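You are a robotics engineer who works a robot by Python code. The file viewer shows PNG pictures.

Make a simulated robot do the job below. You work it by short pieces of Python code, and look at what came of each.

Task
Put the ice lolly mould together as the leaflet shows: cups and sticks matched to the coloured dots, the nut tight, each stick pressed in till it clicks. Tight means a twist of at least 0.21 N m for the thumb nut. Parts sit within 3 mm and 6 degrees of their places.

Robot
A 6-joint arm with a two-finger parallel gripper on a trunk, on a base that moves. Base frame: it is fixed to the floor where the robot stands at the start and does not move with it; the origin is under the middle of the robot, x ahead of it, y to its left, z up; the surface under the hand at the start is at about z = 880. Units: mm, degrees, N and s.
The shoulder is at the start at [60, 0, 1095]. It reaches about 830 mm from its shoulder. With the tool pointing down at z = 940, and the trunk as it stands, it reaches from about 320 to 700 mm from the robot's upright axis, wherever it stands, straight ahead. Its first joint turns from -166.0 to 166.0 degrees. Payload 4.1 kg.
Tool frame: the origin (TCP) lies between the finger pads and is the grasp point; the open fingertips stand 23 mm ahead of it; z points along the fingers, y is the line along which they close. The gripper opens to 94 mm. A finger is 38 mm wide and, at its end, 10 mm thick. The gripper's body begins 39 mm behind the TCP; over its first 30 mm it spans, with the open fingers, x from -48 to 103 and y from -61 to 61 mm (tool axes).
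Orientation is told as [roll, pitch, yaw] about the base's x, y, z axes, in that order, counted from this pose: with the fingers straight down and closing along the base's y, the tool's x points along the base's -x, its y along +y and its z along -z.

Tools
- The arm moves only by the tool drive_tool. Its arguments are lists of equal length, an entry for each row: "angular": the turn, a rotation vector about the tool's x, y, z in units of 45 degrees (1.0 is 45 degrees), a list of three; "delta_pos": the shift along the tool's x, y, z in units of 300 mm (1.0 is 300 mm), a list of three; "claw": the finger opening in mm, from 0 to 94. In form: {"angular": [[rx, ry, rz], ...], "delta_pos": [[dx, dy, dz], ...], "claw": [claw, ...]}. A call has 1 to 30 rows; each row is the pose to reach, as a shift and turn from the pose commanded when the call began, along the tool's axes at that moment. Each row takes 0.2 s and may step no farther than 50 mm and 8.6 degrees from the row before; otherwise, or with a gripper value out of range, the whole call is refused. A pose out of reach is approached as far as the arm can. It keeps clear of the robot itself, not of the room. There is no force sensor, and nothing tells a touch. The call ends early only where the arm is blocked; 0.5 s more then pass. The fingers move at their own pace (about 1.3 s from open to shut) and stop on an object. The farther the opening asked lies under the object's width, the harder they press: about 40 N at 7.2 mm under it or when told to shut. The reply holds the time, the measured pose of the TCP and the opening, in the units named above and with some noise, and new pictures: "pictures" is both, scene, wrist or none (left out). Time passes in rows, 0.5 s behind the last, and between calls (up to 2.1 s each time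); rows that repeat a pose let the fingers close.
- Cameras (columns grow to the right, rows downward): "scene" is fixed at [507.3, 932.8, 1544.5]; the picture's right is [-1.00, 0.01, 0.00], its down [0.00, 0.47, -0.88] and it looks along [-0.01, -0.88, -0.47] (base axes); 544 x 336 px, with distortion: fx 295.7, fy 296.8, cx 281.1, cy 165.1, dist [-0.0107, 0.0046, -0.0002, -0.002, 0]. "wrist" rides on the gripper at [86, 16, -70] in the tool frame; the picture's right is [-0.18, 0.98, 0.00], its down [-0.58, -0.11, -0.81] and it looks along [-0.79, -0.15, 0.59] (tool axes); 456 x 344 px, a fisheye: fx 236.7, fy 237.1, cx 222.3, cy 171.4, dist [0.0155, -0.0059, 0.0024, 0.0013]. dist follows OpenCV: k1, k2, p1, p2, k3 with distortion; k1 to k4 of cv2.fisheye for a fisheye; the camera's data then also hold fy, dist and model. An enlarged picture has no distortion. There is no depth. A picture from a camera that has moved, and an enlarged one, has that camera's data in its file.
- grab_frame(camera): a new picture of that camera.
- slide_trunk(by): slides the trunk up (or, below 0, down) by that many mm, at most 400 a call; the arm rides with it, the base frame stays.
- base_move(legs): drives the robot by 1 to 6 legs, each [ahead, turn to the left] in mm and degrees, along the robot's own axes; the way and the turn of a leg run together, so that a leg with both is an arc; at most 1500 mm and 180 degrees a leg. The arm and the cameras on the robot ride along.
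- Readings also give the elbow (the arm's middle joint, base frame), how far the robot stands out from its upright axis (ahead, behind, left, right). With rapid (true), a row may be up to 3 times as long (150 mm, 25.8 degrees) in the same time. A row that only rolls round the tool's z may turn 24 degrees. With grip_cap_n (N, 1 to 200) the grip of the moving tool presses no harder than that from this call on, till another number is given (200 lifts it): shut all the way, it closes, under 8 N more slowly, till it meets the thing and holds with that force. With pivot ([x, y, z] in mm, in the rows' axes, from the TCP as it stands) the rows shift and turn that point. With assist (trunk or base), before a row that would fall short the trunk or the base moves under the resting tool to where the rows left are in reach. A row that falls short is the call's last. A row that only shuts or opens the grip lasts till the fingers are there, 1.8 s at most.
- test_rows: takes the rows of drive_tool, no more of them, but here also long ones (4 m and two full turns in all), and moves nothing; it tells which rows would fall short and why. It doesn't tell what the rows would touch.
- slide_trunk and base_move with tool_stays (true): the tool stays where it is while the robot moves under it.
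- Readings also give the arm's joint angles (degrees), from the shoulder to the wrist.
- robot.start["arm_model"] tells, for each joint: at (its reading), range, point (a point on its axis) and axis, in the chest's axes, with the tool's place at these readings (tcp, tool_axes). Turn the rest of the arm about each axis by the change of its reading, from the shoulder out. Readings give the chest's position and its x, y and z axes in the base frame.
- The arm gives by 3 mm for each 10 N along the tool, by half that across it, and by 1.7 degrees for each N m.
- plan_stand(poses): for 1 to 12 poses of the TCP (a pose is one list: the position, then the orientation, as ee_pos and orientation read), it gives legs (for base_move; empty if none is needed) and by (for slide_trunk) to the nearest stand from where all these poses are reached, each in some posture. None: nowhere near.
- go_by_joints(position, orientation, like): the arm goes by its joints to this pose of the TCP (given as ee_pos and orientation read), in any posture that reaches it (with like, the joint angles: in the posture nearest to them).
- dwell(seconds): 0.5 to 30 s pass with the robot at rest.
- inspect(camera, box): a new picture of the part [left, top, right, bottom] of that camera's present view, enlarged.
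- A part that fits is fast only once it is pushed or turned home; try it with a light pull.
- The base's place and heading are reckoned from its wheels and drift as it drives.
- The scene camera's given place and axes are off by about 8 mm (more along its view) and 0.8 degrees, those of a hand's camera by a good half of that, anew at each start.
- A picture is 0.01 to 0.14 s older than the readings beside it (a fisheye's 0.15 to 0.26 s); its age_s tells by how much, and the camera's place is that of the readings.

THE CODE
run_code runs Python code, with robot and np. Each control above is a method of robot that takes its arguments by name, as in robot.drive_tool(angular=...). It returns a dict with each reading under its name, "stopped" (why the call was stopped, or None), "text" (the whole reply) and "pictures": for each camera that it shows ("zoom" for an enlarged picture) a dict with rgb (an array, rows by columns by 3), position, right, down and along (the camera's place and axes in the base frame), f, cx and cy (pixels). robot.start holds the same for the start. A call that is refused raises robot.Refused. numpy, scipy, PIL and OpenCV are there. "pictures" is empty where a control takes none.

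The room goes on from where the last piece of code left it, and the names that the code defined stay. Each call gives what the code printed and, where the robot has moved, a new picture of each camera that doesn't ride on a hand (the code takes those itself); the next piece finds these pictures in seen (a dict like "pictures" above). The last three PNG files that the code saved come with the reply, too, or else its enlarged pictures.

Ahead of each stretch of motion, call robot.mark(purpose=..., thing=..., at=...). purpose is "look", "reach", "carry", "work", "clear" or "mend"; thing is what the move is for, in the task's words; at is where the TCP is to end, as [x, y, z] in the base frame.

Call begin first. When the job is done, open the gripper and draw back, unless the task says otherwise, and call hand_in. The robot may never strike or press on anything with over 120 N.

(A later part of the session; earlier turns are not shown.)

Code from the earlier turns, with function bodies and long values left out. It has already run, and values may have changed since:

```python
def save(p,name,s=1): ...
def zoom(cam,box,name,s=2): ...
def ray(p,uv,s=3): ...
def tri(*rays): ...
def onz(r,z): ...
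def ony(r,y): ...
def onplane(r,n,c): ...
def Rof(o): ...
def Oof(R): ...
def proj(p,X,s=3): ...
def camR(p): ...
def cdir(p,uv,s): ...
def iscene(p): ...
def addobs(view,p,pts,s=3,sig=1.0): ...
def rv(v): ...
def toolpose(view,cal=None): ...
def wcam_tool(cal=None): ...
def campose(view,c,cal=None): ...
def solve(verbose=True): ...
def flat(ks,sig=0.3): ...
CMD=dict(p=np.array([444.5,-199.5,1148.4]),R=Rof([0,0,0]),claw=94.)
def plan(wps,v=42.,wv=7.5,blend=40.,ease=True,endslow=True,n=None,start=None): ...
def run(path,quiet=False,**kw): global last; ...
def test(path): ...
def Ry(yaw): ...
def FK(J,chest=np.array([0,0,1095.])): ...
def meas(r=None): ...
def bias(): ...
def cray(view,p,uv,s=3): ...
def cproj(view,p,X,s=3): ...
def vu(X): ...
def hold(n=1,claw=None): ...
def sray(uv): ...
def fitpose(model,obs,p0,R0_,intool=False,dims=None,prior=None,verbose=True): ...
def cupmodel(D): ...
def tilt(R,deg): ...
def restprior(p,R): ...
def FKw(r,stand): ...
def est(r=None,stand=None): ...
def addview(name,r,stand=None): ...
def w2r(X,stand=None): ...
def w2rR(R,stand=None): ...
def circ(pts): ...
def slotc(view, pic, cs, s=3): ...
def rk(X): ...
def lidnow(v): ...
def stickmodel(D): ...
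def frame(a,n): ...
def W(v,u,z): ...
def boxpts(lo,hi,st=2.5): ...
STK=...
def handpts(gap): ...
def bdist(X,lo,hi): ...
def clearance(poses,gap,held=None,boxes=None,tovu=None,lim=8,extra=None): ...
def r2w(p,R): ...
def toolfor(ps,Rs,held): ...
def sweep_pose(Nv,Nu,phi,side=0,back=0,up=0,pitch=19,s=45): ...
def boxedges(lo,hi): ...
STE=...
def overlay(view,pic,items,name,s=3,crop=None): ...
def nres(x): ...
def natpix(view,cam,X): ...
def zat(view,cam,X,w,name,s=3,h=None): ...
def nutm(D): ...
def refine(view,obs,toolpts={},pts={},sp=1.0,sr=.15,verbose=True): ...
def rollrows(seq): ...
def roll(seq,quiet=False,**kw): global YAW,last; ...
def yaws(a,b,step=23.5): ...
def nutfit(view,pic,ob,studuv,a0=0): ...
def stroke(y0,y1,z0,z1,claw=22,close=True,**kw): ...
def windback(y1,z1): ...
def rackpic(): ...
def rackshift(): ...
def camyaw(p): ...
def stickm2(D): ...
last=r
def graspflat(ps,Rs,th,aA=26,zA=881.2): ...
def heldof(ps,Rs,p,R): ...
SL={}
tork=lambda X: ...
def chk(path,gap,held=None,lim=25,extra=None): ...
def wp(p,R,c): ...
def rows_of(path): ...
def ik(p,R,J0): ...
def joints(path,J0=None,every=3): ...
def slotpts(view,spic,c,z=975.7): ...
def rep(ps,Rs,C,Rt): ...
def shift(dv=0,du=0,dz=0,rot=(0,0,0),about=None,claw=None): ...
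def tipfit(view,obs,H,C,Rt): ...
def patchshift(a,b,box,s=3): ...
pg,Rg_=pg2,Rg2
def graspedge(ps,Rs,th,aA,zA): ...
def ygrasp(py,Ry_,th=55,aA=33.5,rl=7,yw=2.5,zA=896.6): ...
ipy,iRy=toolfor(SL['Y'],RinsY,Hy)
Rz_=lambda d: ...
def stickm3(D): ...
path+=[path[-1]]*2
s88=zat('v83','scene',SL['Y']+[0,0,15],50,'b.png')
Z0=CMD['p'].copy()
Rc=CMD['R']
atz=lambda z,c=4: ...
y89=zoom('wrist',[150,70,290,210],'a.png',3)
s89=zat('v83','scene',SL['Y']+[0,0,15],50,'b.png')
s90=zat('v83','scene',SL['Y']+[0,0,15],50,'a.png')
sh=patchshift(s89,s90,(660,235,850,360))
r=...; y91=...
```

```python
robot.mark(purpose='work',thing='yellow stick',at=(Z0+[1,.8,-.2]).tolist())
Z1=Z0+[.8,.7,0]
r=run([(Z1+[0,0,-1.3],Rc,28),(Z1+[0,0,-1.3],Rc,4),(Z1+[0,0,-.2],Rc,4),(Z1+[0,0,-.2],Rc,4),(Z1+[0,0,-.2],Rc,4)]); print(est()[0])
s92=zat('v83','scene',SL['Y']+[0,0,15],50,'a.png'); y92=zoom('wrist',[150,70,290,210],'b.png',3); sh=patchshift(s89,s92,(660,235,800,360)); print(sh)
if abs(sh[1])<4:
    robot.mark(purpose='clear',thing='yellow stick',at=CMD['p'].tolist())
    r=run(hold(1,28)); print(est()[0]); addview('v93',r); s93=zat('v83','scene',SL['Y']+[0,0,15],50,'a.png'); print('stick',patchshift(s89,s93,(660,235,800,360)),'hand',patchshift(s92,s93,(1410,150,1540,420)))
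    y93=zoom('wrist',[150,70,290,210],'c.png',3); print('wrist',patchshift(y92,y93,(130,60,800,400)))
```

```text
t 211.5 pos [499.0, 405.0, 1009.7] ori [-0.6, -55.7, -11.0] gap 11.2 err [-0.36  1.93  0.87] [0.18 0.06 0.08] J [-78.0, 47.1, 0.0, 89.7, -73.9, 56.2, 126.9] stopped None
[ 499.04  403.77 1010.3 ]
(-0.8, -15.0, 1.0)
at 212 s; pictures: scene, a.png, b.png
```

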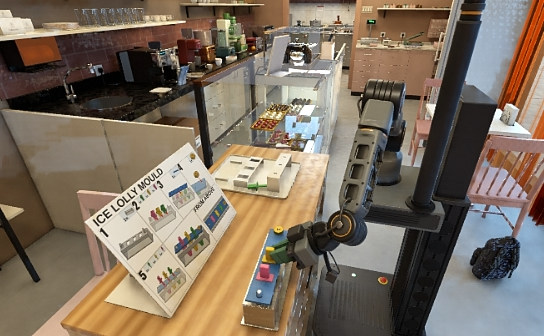

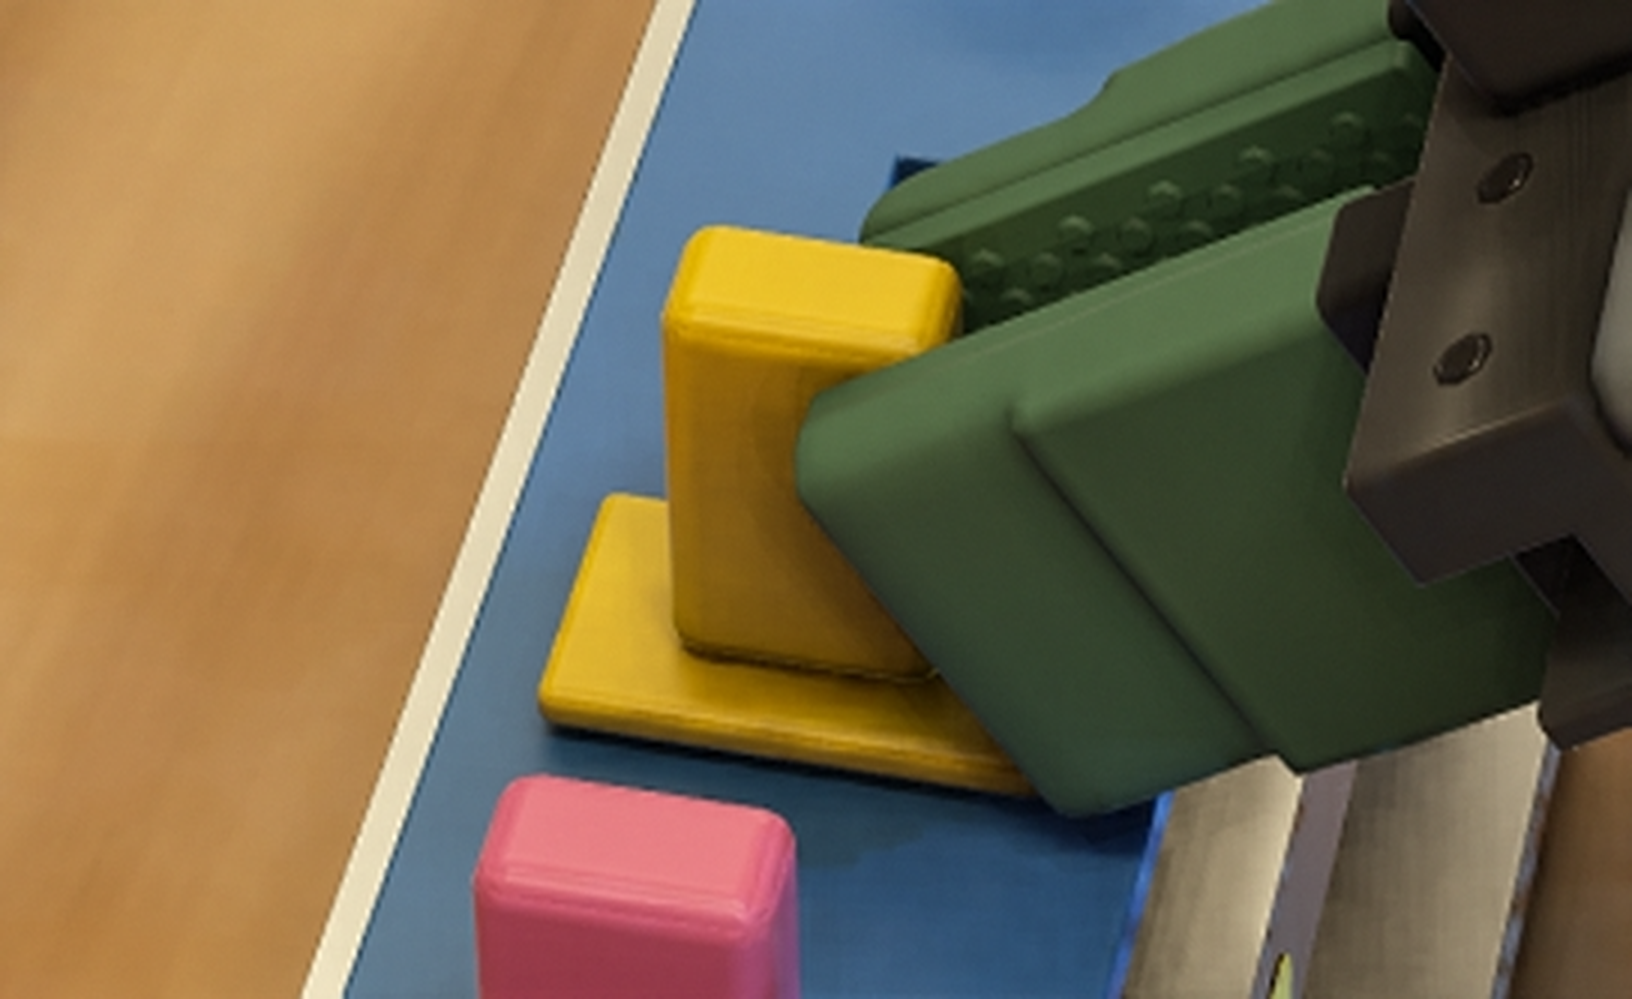

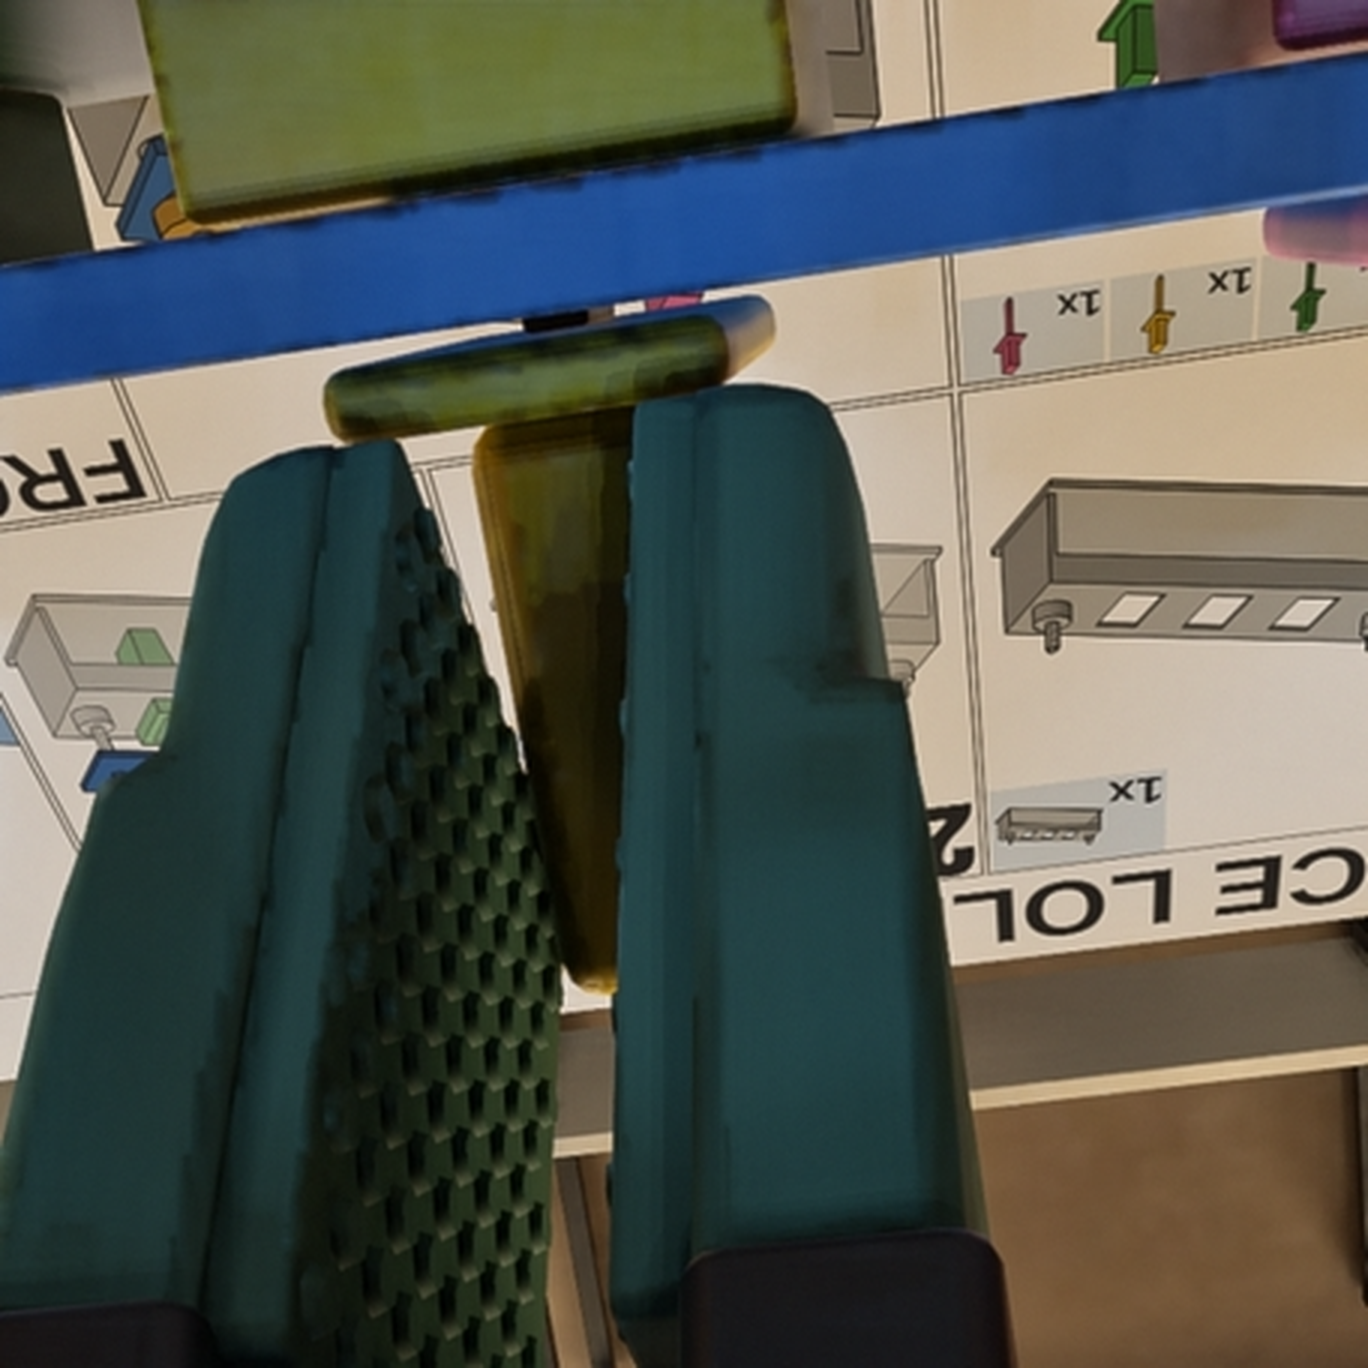

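```python
Z0=Z1.copy(); atz=lambda z,c=4:(Z0+[0,0,z],Rc,c)
robot.mark(purpose='mend',thing='yellow stick',at=(Z0+[0,0,-9.5]).tolist())
r=run([atz(z) for z in (7,16,21,16,9,3.5,1.5,1.5,1.5)]); print(est()[0]); s94=zat('v83','scene',SL['Y']+[0,0,15],50,'a.png'); y94=zoom('wrist',[150,70,290,210],'a.png',3)
r=run([atz(z) for z in (-1,-3.5,-6,-8,-9.5,-9.5,-9.5)]); print(est()[0]); s95=zat('v83','scene',SL['Y']+[0,0,15],50,'b.png'); y95=zoom('wrist',[150,70,290,210],'c.png',3)
for s_ in (s94,s95): print(patchshift(s89,s_,(660,235,800,360)))
for y_ in (y91,y92,y94,y95): print(patchshift(y89,y_,(130,60,800,290)))
```

```text
t 213.4 pos [501.1, 404.0, 1011.5] ori [-0.7, -55.6, -11.0] gap 11.2 err [1.74 0.93 0.97] [ 0.14  0.17 -0.  ] J [-77.9, 47.0, 0.0, 89.5, -73.6, 56.2, 126.3] stopped None
[ 500.43  403.47 1011.91]
t 214.9 pos [500.1, 404.6, 1008.7] ori [0.0, -56.1, -11.4] gap 11.2 err [0.74 1.53 9.17] [ 0.43 -0.39  0.18] J [-78.0, 47.6, 0.0, 89.5, -74.6, 56.3, 127.7] stopped None
[ 500.1   403.96 1008.45]
(-12.8, -28.5, 1.0)
(0.8, 0.8, 1.0)
(33.0, -11.2, 0.95)
(10.5, -24.8, 0.94)
(-9.8, -60.0, 0.9)
(0.0, 8.2, 0.96)
at 215 s; pictures: scene, a.png, b.png, c.png
```

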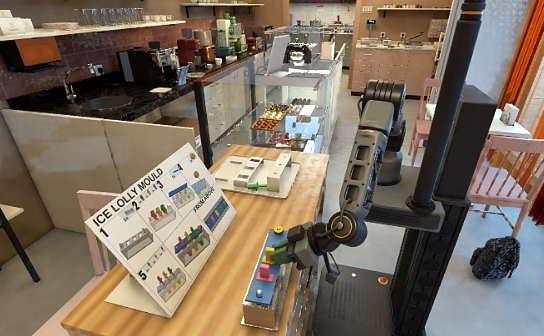

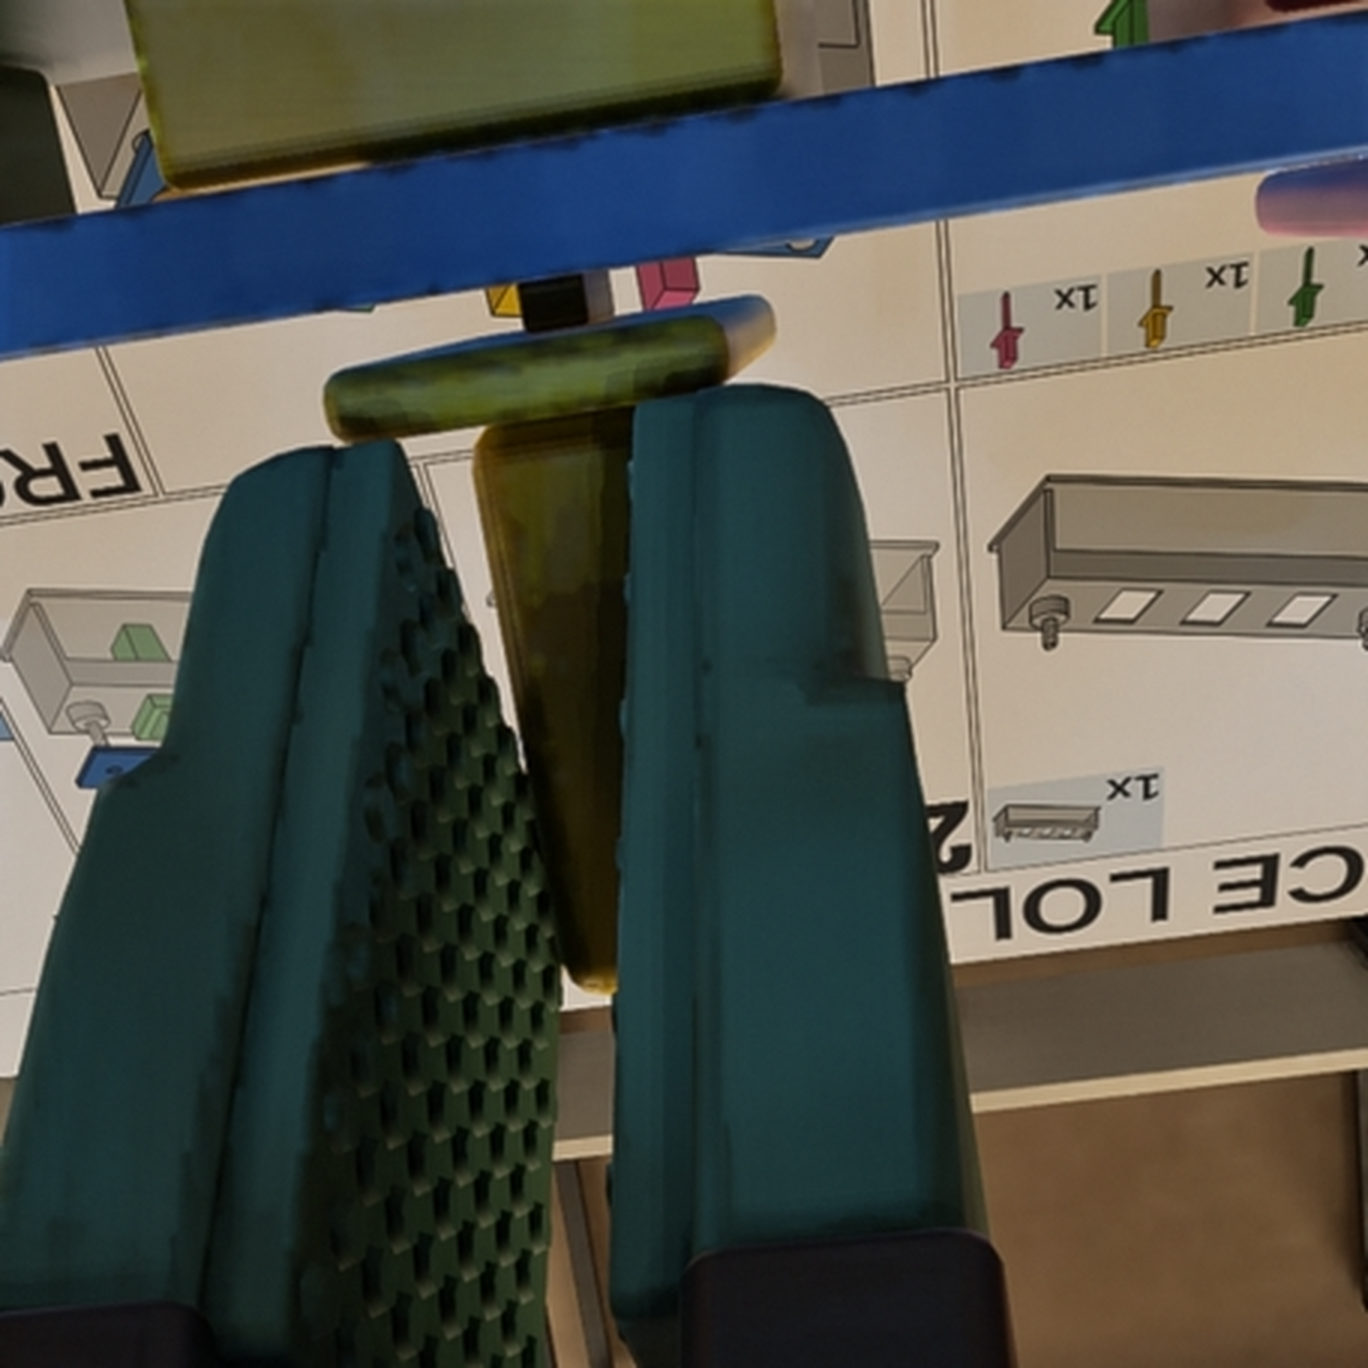

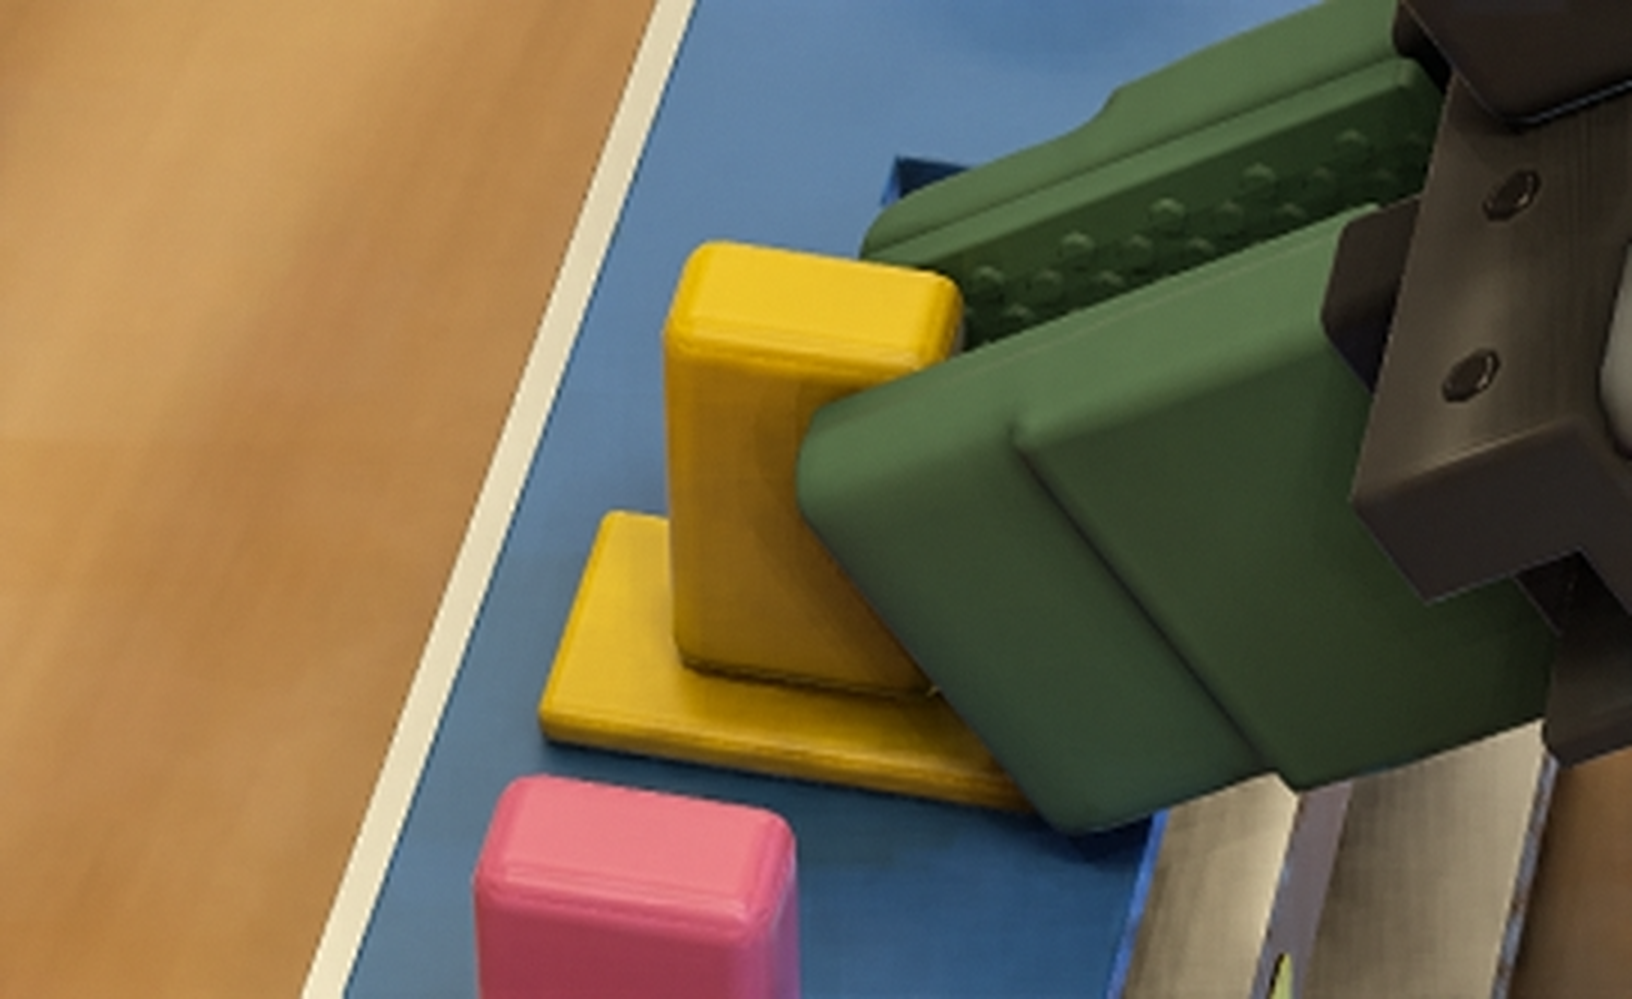

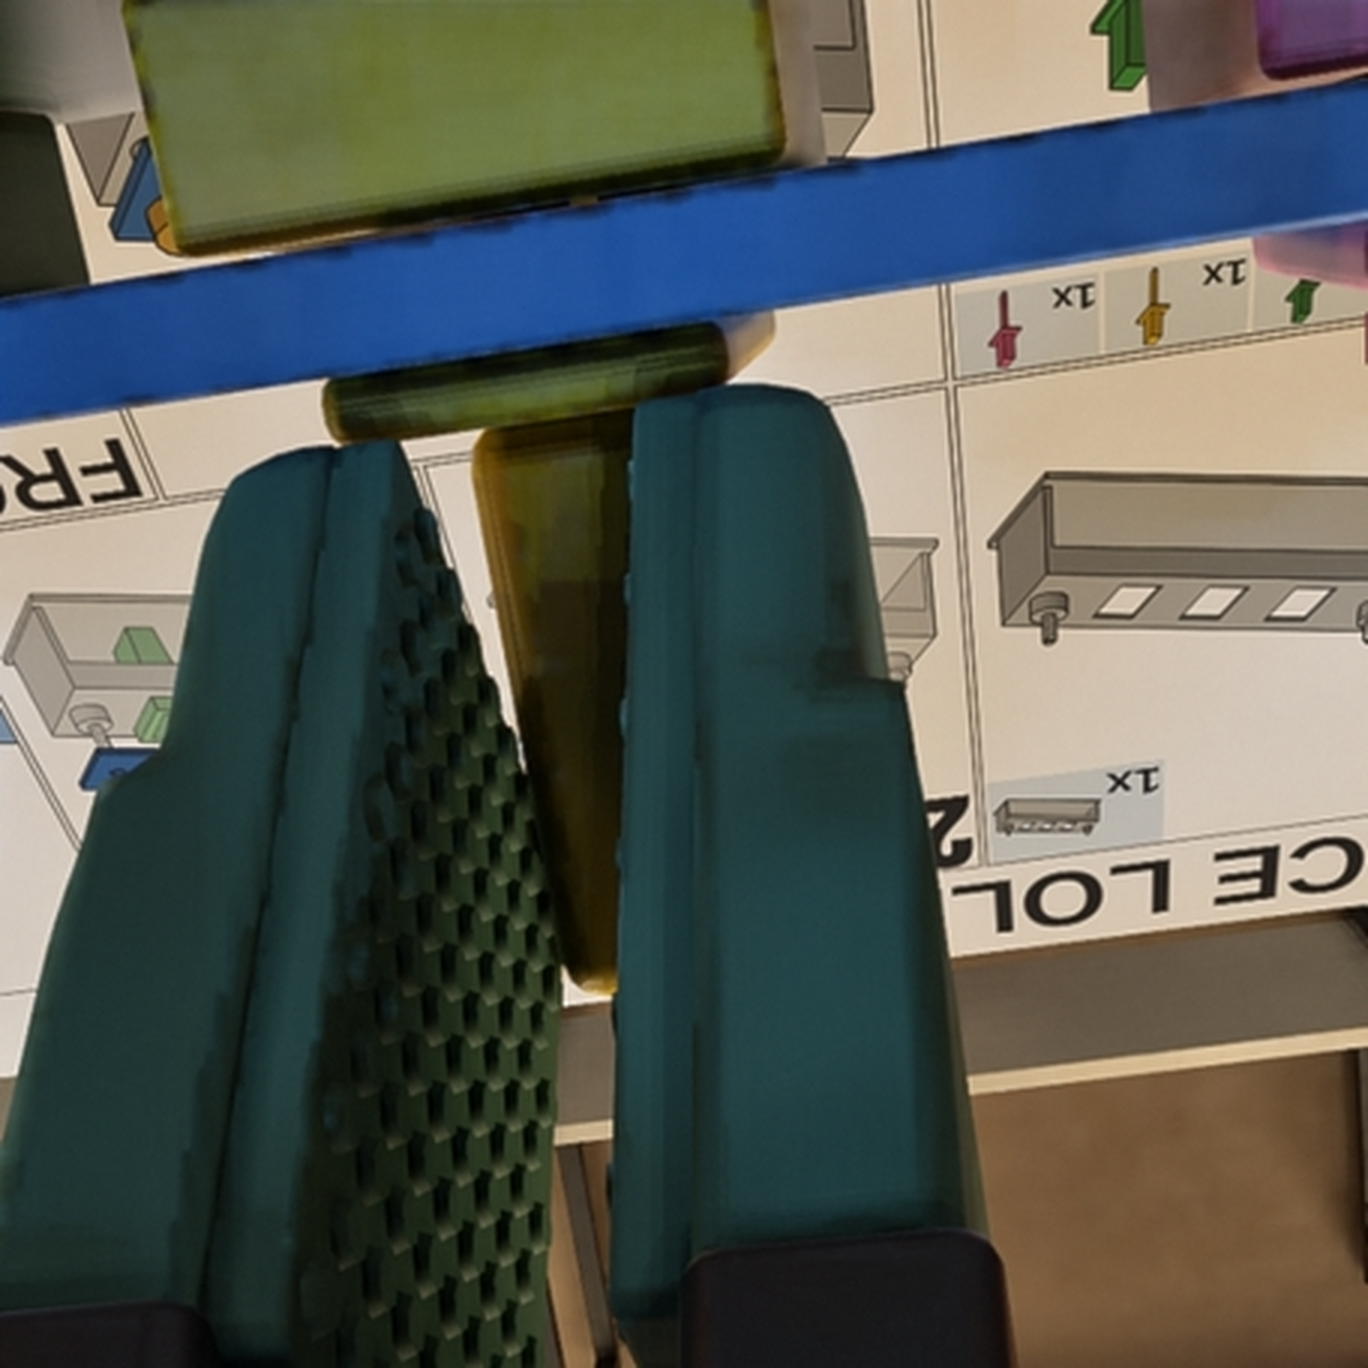

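```python
robot.mark(purpose='work',thing='yellow stick',at=(Z0+[0,0,-.7]).tolist())
r=run([atz(z) for z in (-6,-3,-1.4,-.7,-.7,-.7)]); print(est()[0])
s96=zat('v83','scene',SL['Y']+[0,0,15],50,'a.png'); y96=zoom('wrist',[150,70,290,210],'b.png',3); sh=patchshift(s89,s96,(660,235,800,360)); print(sh,patchshift(y89,y96,(130,60,800,290)))
if abs(sh[1])<4:
    robot.mark(purpose='clear',thing='yellow stick',at=CMD['p'].tolist())
    r=run(hold(1,28)); print(est()[0]); addview('v97',r); s97=zat('v83','scene',SL['Y']+[0,0,15],50,'a.png'); print('stick',patchshift(s89,s97,(660,235,800,360)),'hand',patchshift(s96,s97,(1410,150,1540,420)))
    y97=zoom('wrist',[150,70,290,210],'c.png',3); print('wrist',patchshift(y96,y97,(130,60,800,290)))
```

```text
t 216.2 pos [500.4, 404.5, 1009.0] ori [-0.2, -55.8, -11.3] gap 11.2 err [1.04 1.43 0.67] [ 0.38 -0.08  0.11] J [-78.0, 47.2, 0.0, 89.8, -74.3, 56.1, 127.4] stopped None
[ 499.7   403.61 1009.45]
(-3.0, -0.8, 1.0) (1.5, 5.2, 0.95)
t 217.0 pos [500.0, 402.1, 1010.0] ori [-0.9, -56.0, -10.5] gap 27.9 err [ 0.64 -0.97  1.67] [-0.04 -0.2   0.33] J [-77.9, 47.1, 0.0, 89.7, -74.1, 56.4, 126.8] stopped None
[ 500.13  402.06 1010.81]
stick (-1.5, -0.8, 1.0) hand (-12.8, -21.8, 0.97)
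wrist (8.2, -35.2, 0.9)
at 217 s; pictures: scene, b.png, a.png, c.png
```

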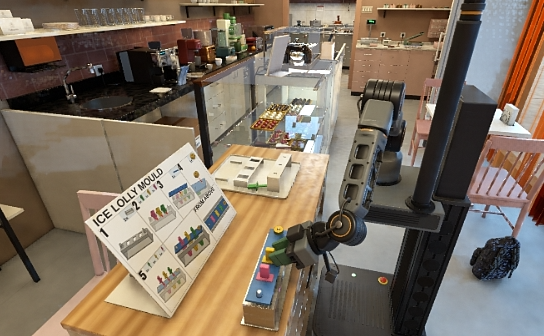

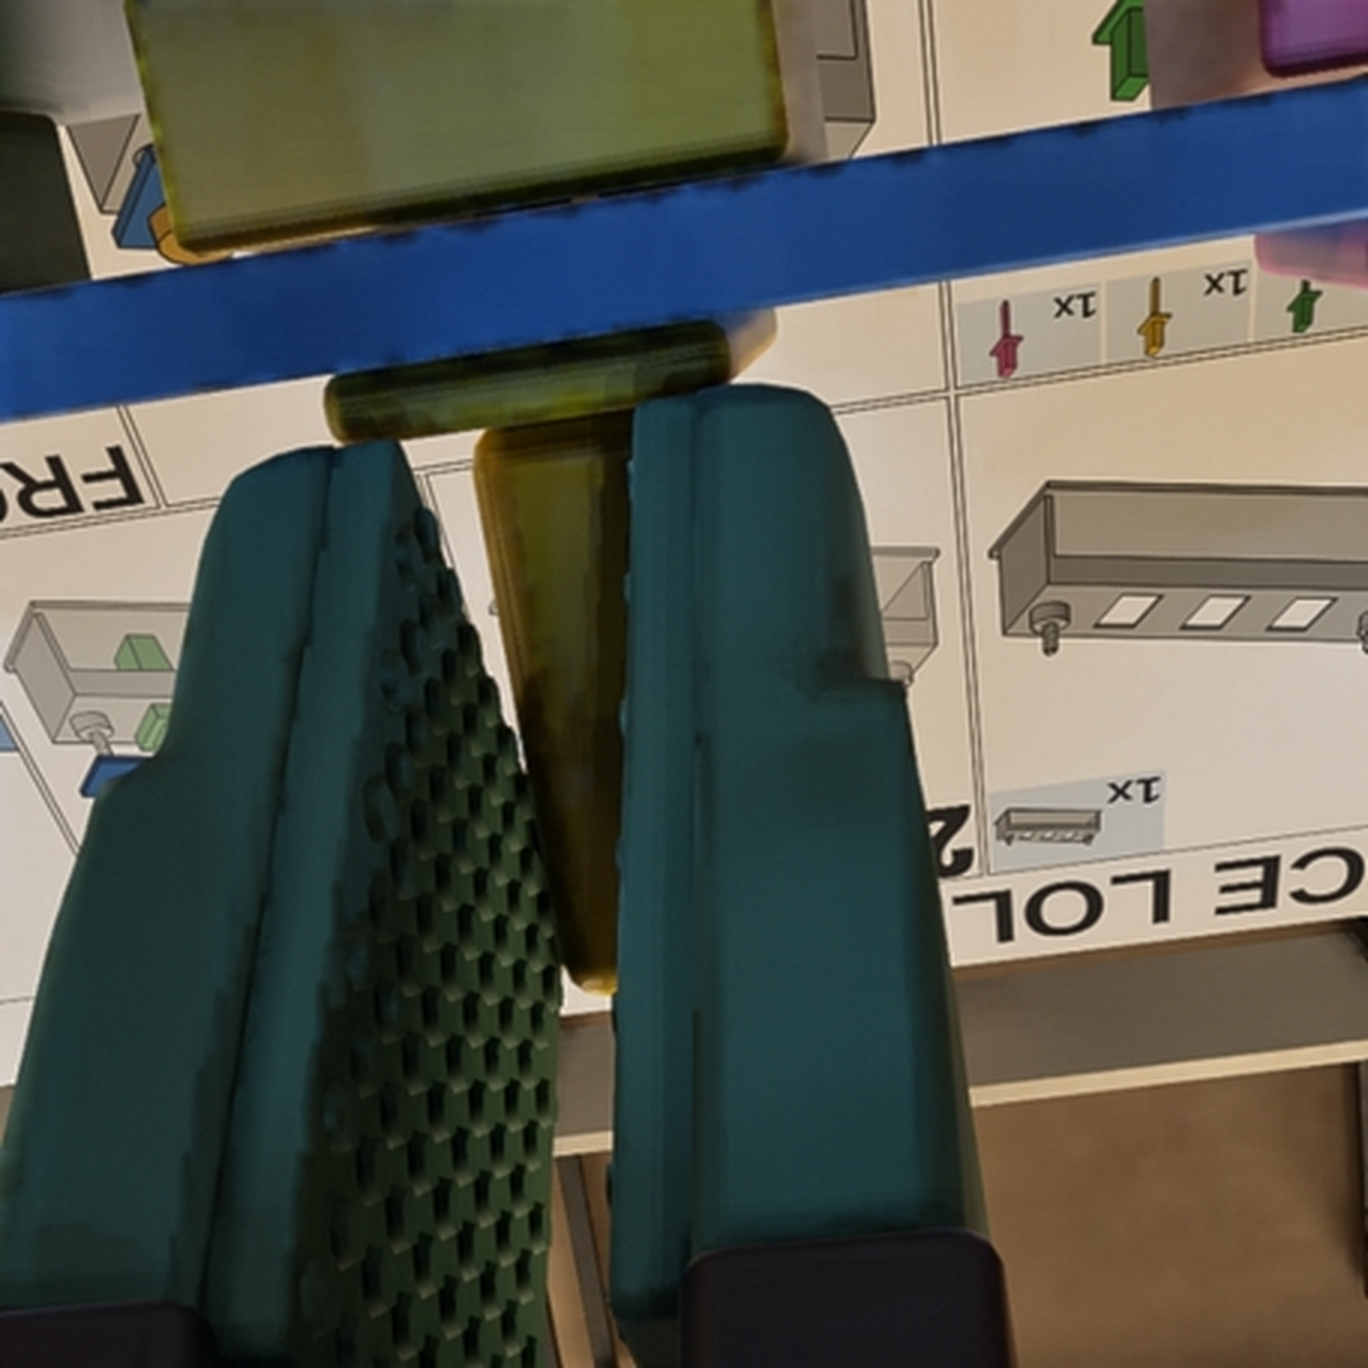

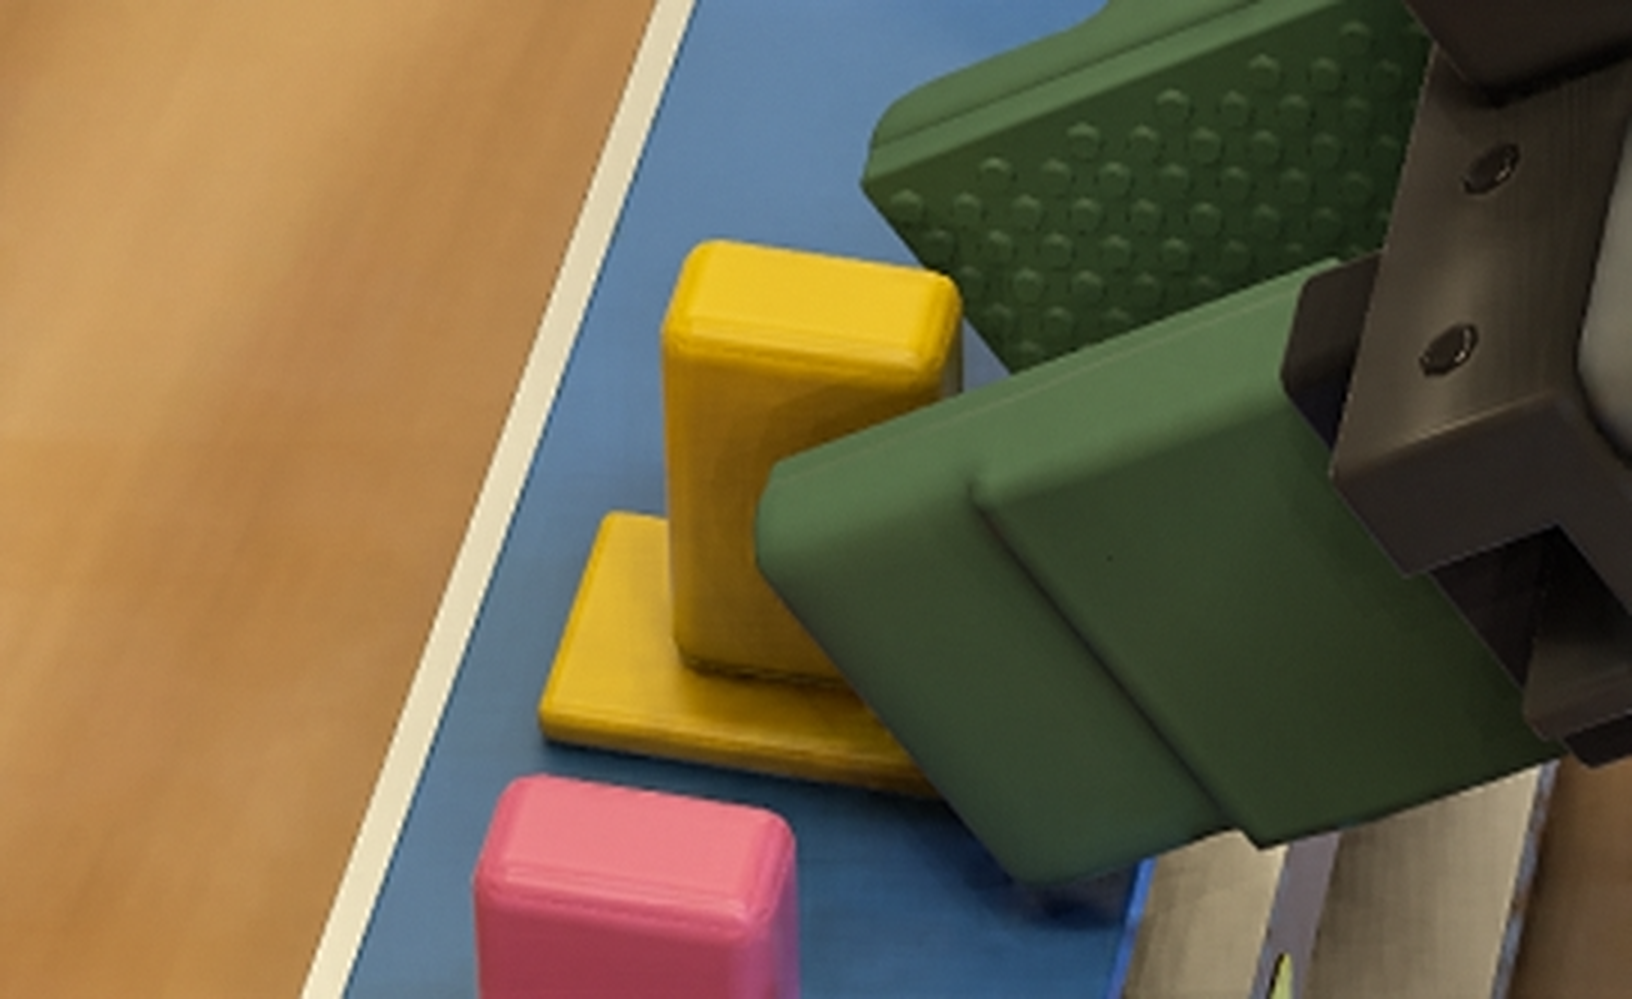

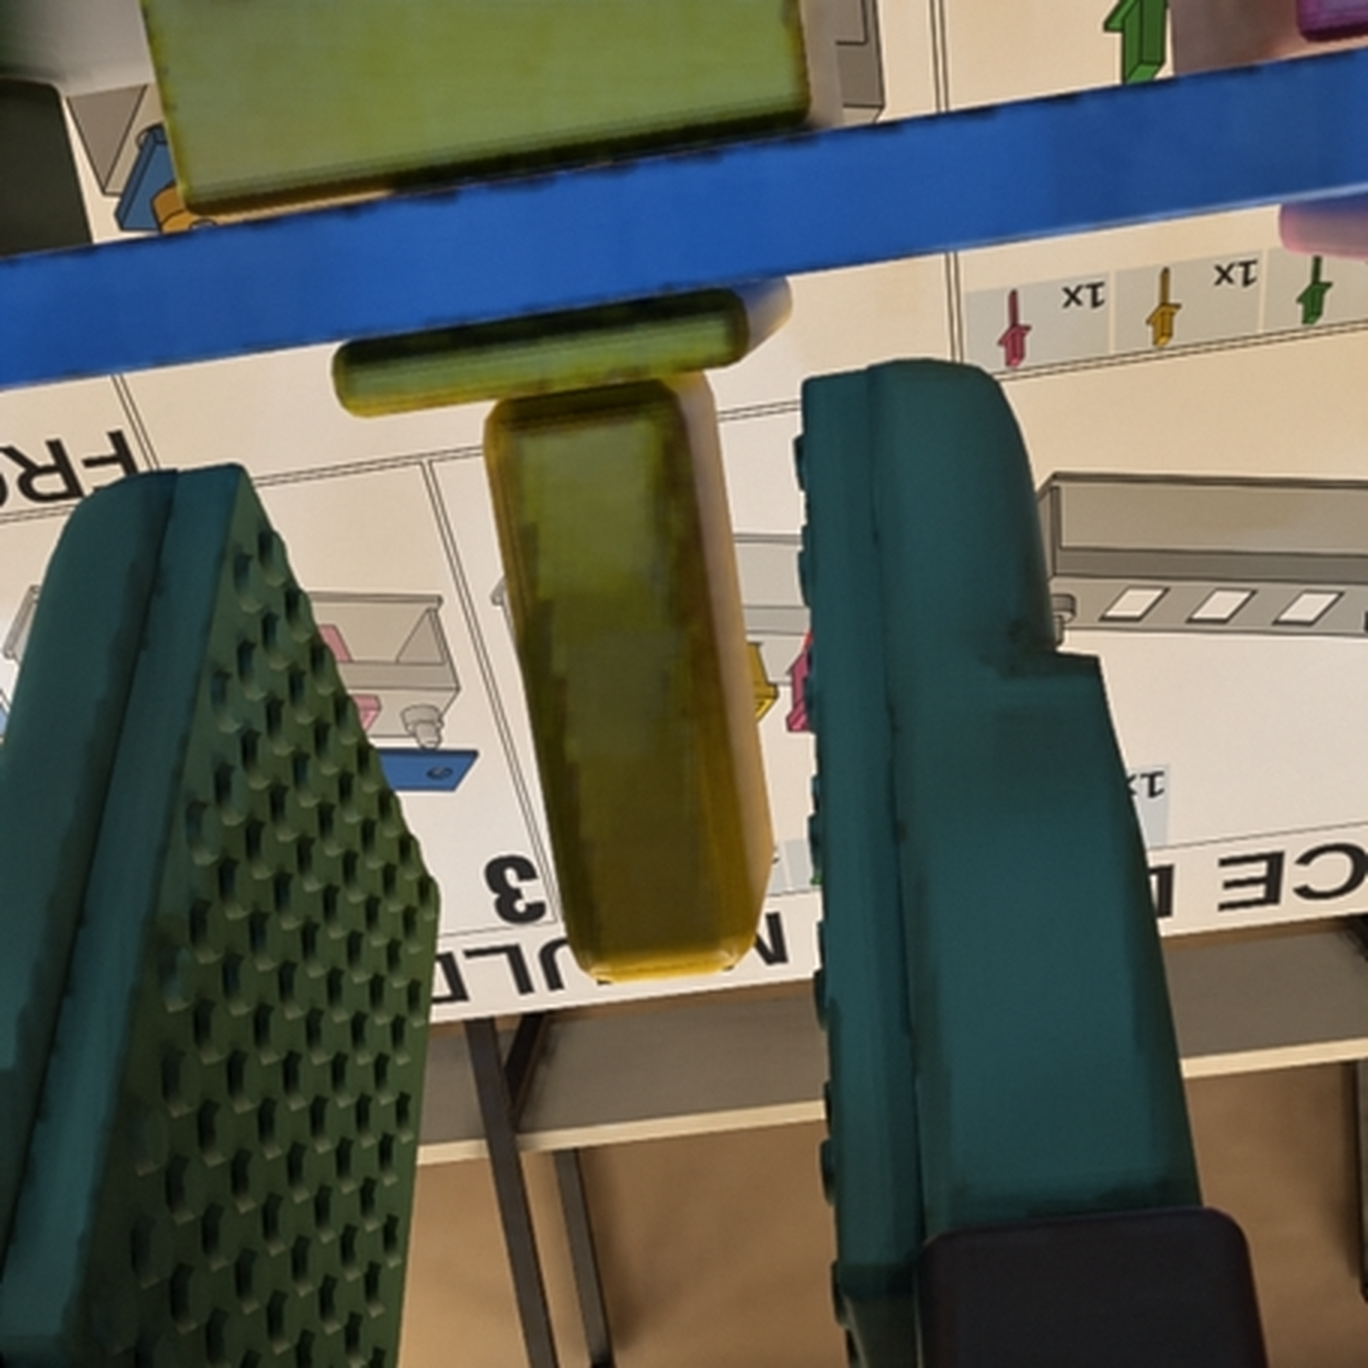

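```python
r=robot.grab_frame(camera='scene'); save(r['pictures']['scene'],'sc.png',2)
r2=robot.grab_frame(camera='wrist'); save(r2['pictures']['wrist'],'wr.png',2)
print(r['text'][:1500])
```

```text
taken
at 217 s; pictures: sc.png, wr.png
```

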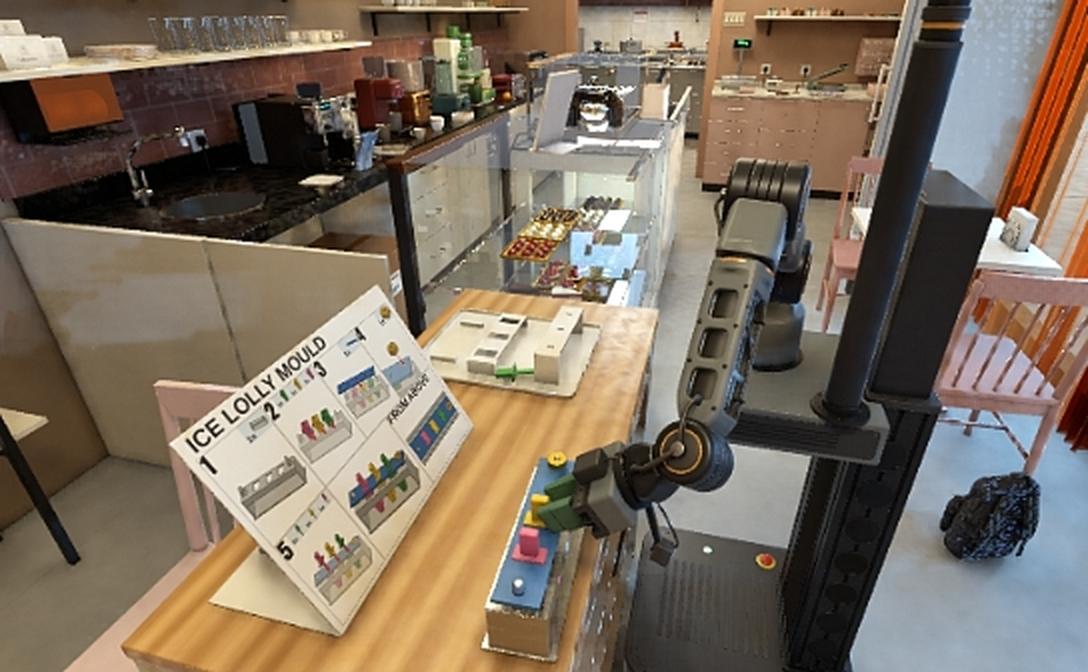

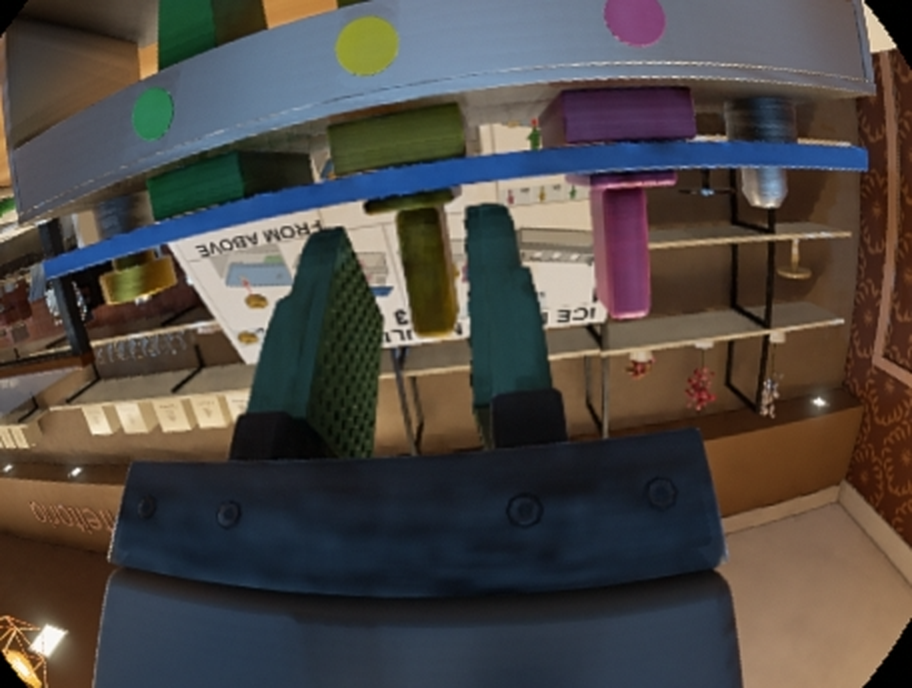

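```python
last_=last
sg0=zat('v97','scene',pg,70,'g0.png')
overlay('v97',sg0,[(STE,pg,Rg_,(255,0,0))],'g0o.png')
print(vu(pg), Ry(-5.7), tilt(Ry(-11),-55.7))
print(np.degrees(np.arctan2(Rg_[1,0],Rg_[0,0])))
print(r2w(CMD['p'],CMD['R']))
print(STK if len(str(STK))<500 else type(STK))
print(last['text'][:1200])
```

```text
[595.66  82.82 894.55] [[-1.   0.1  0. ]
 [ 0.1  1.   0. ]
 [ 0.   0.  -1. ]] [[-0.55  0.19  0.81]
 [ 0.11  0.98 -0.16]
 [-0.83  0.   -0.56]]
84.49874592209373
(array([ 502.05,  402.02, 1008.33]), array([[-0.55,  0.2 ,  0.81],
       [ 0.11,  0.98, -0.17],
       [-0.83, -0.01, -0.56]]))
<class 'dict'>
time: 217.0
ee_pos: [500.0, 402.1, 1010.0]
orientation: [-0.9, -56.0, -10.5]
finger_gap: 27.9
joint angles: [-77.9, 47.1, 0.0, 89.7, -74.1, 56.4, 126.8]
elbow: [242.6, 203.3, 1332.7]
joints allow a turn about the tool's z of: [40.0, -300.0]
trunk travel left (down, up): [-575.0, 15.0]
robot x, y, heading: [72.1, -10.7, -14.8]
stands out: [344.0, 263.0, 555.0, 268.0]
chest position: [70.8, -7.9, 1144.6]
chest axes: [[0.9677, -0.2519, 0.0001], [0.2519, 0.9677, -0.0002], [0.0, 0.0002, 1.0]]
at 217 s; pictures: g0.png, g0o.png
```

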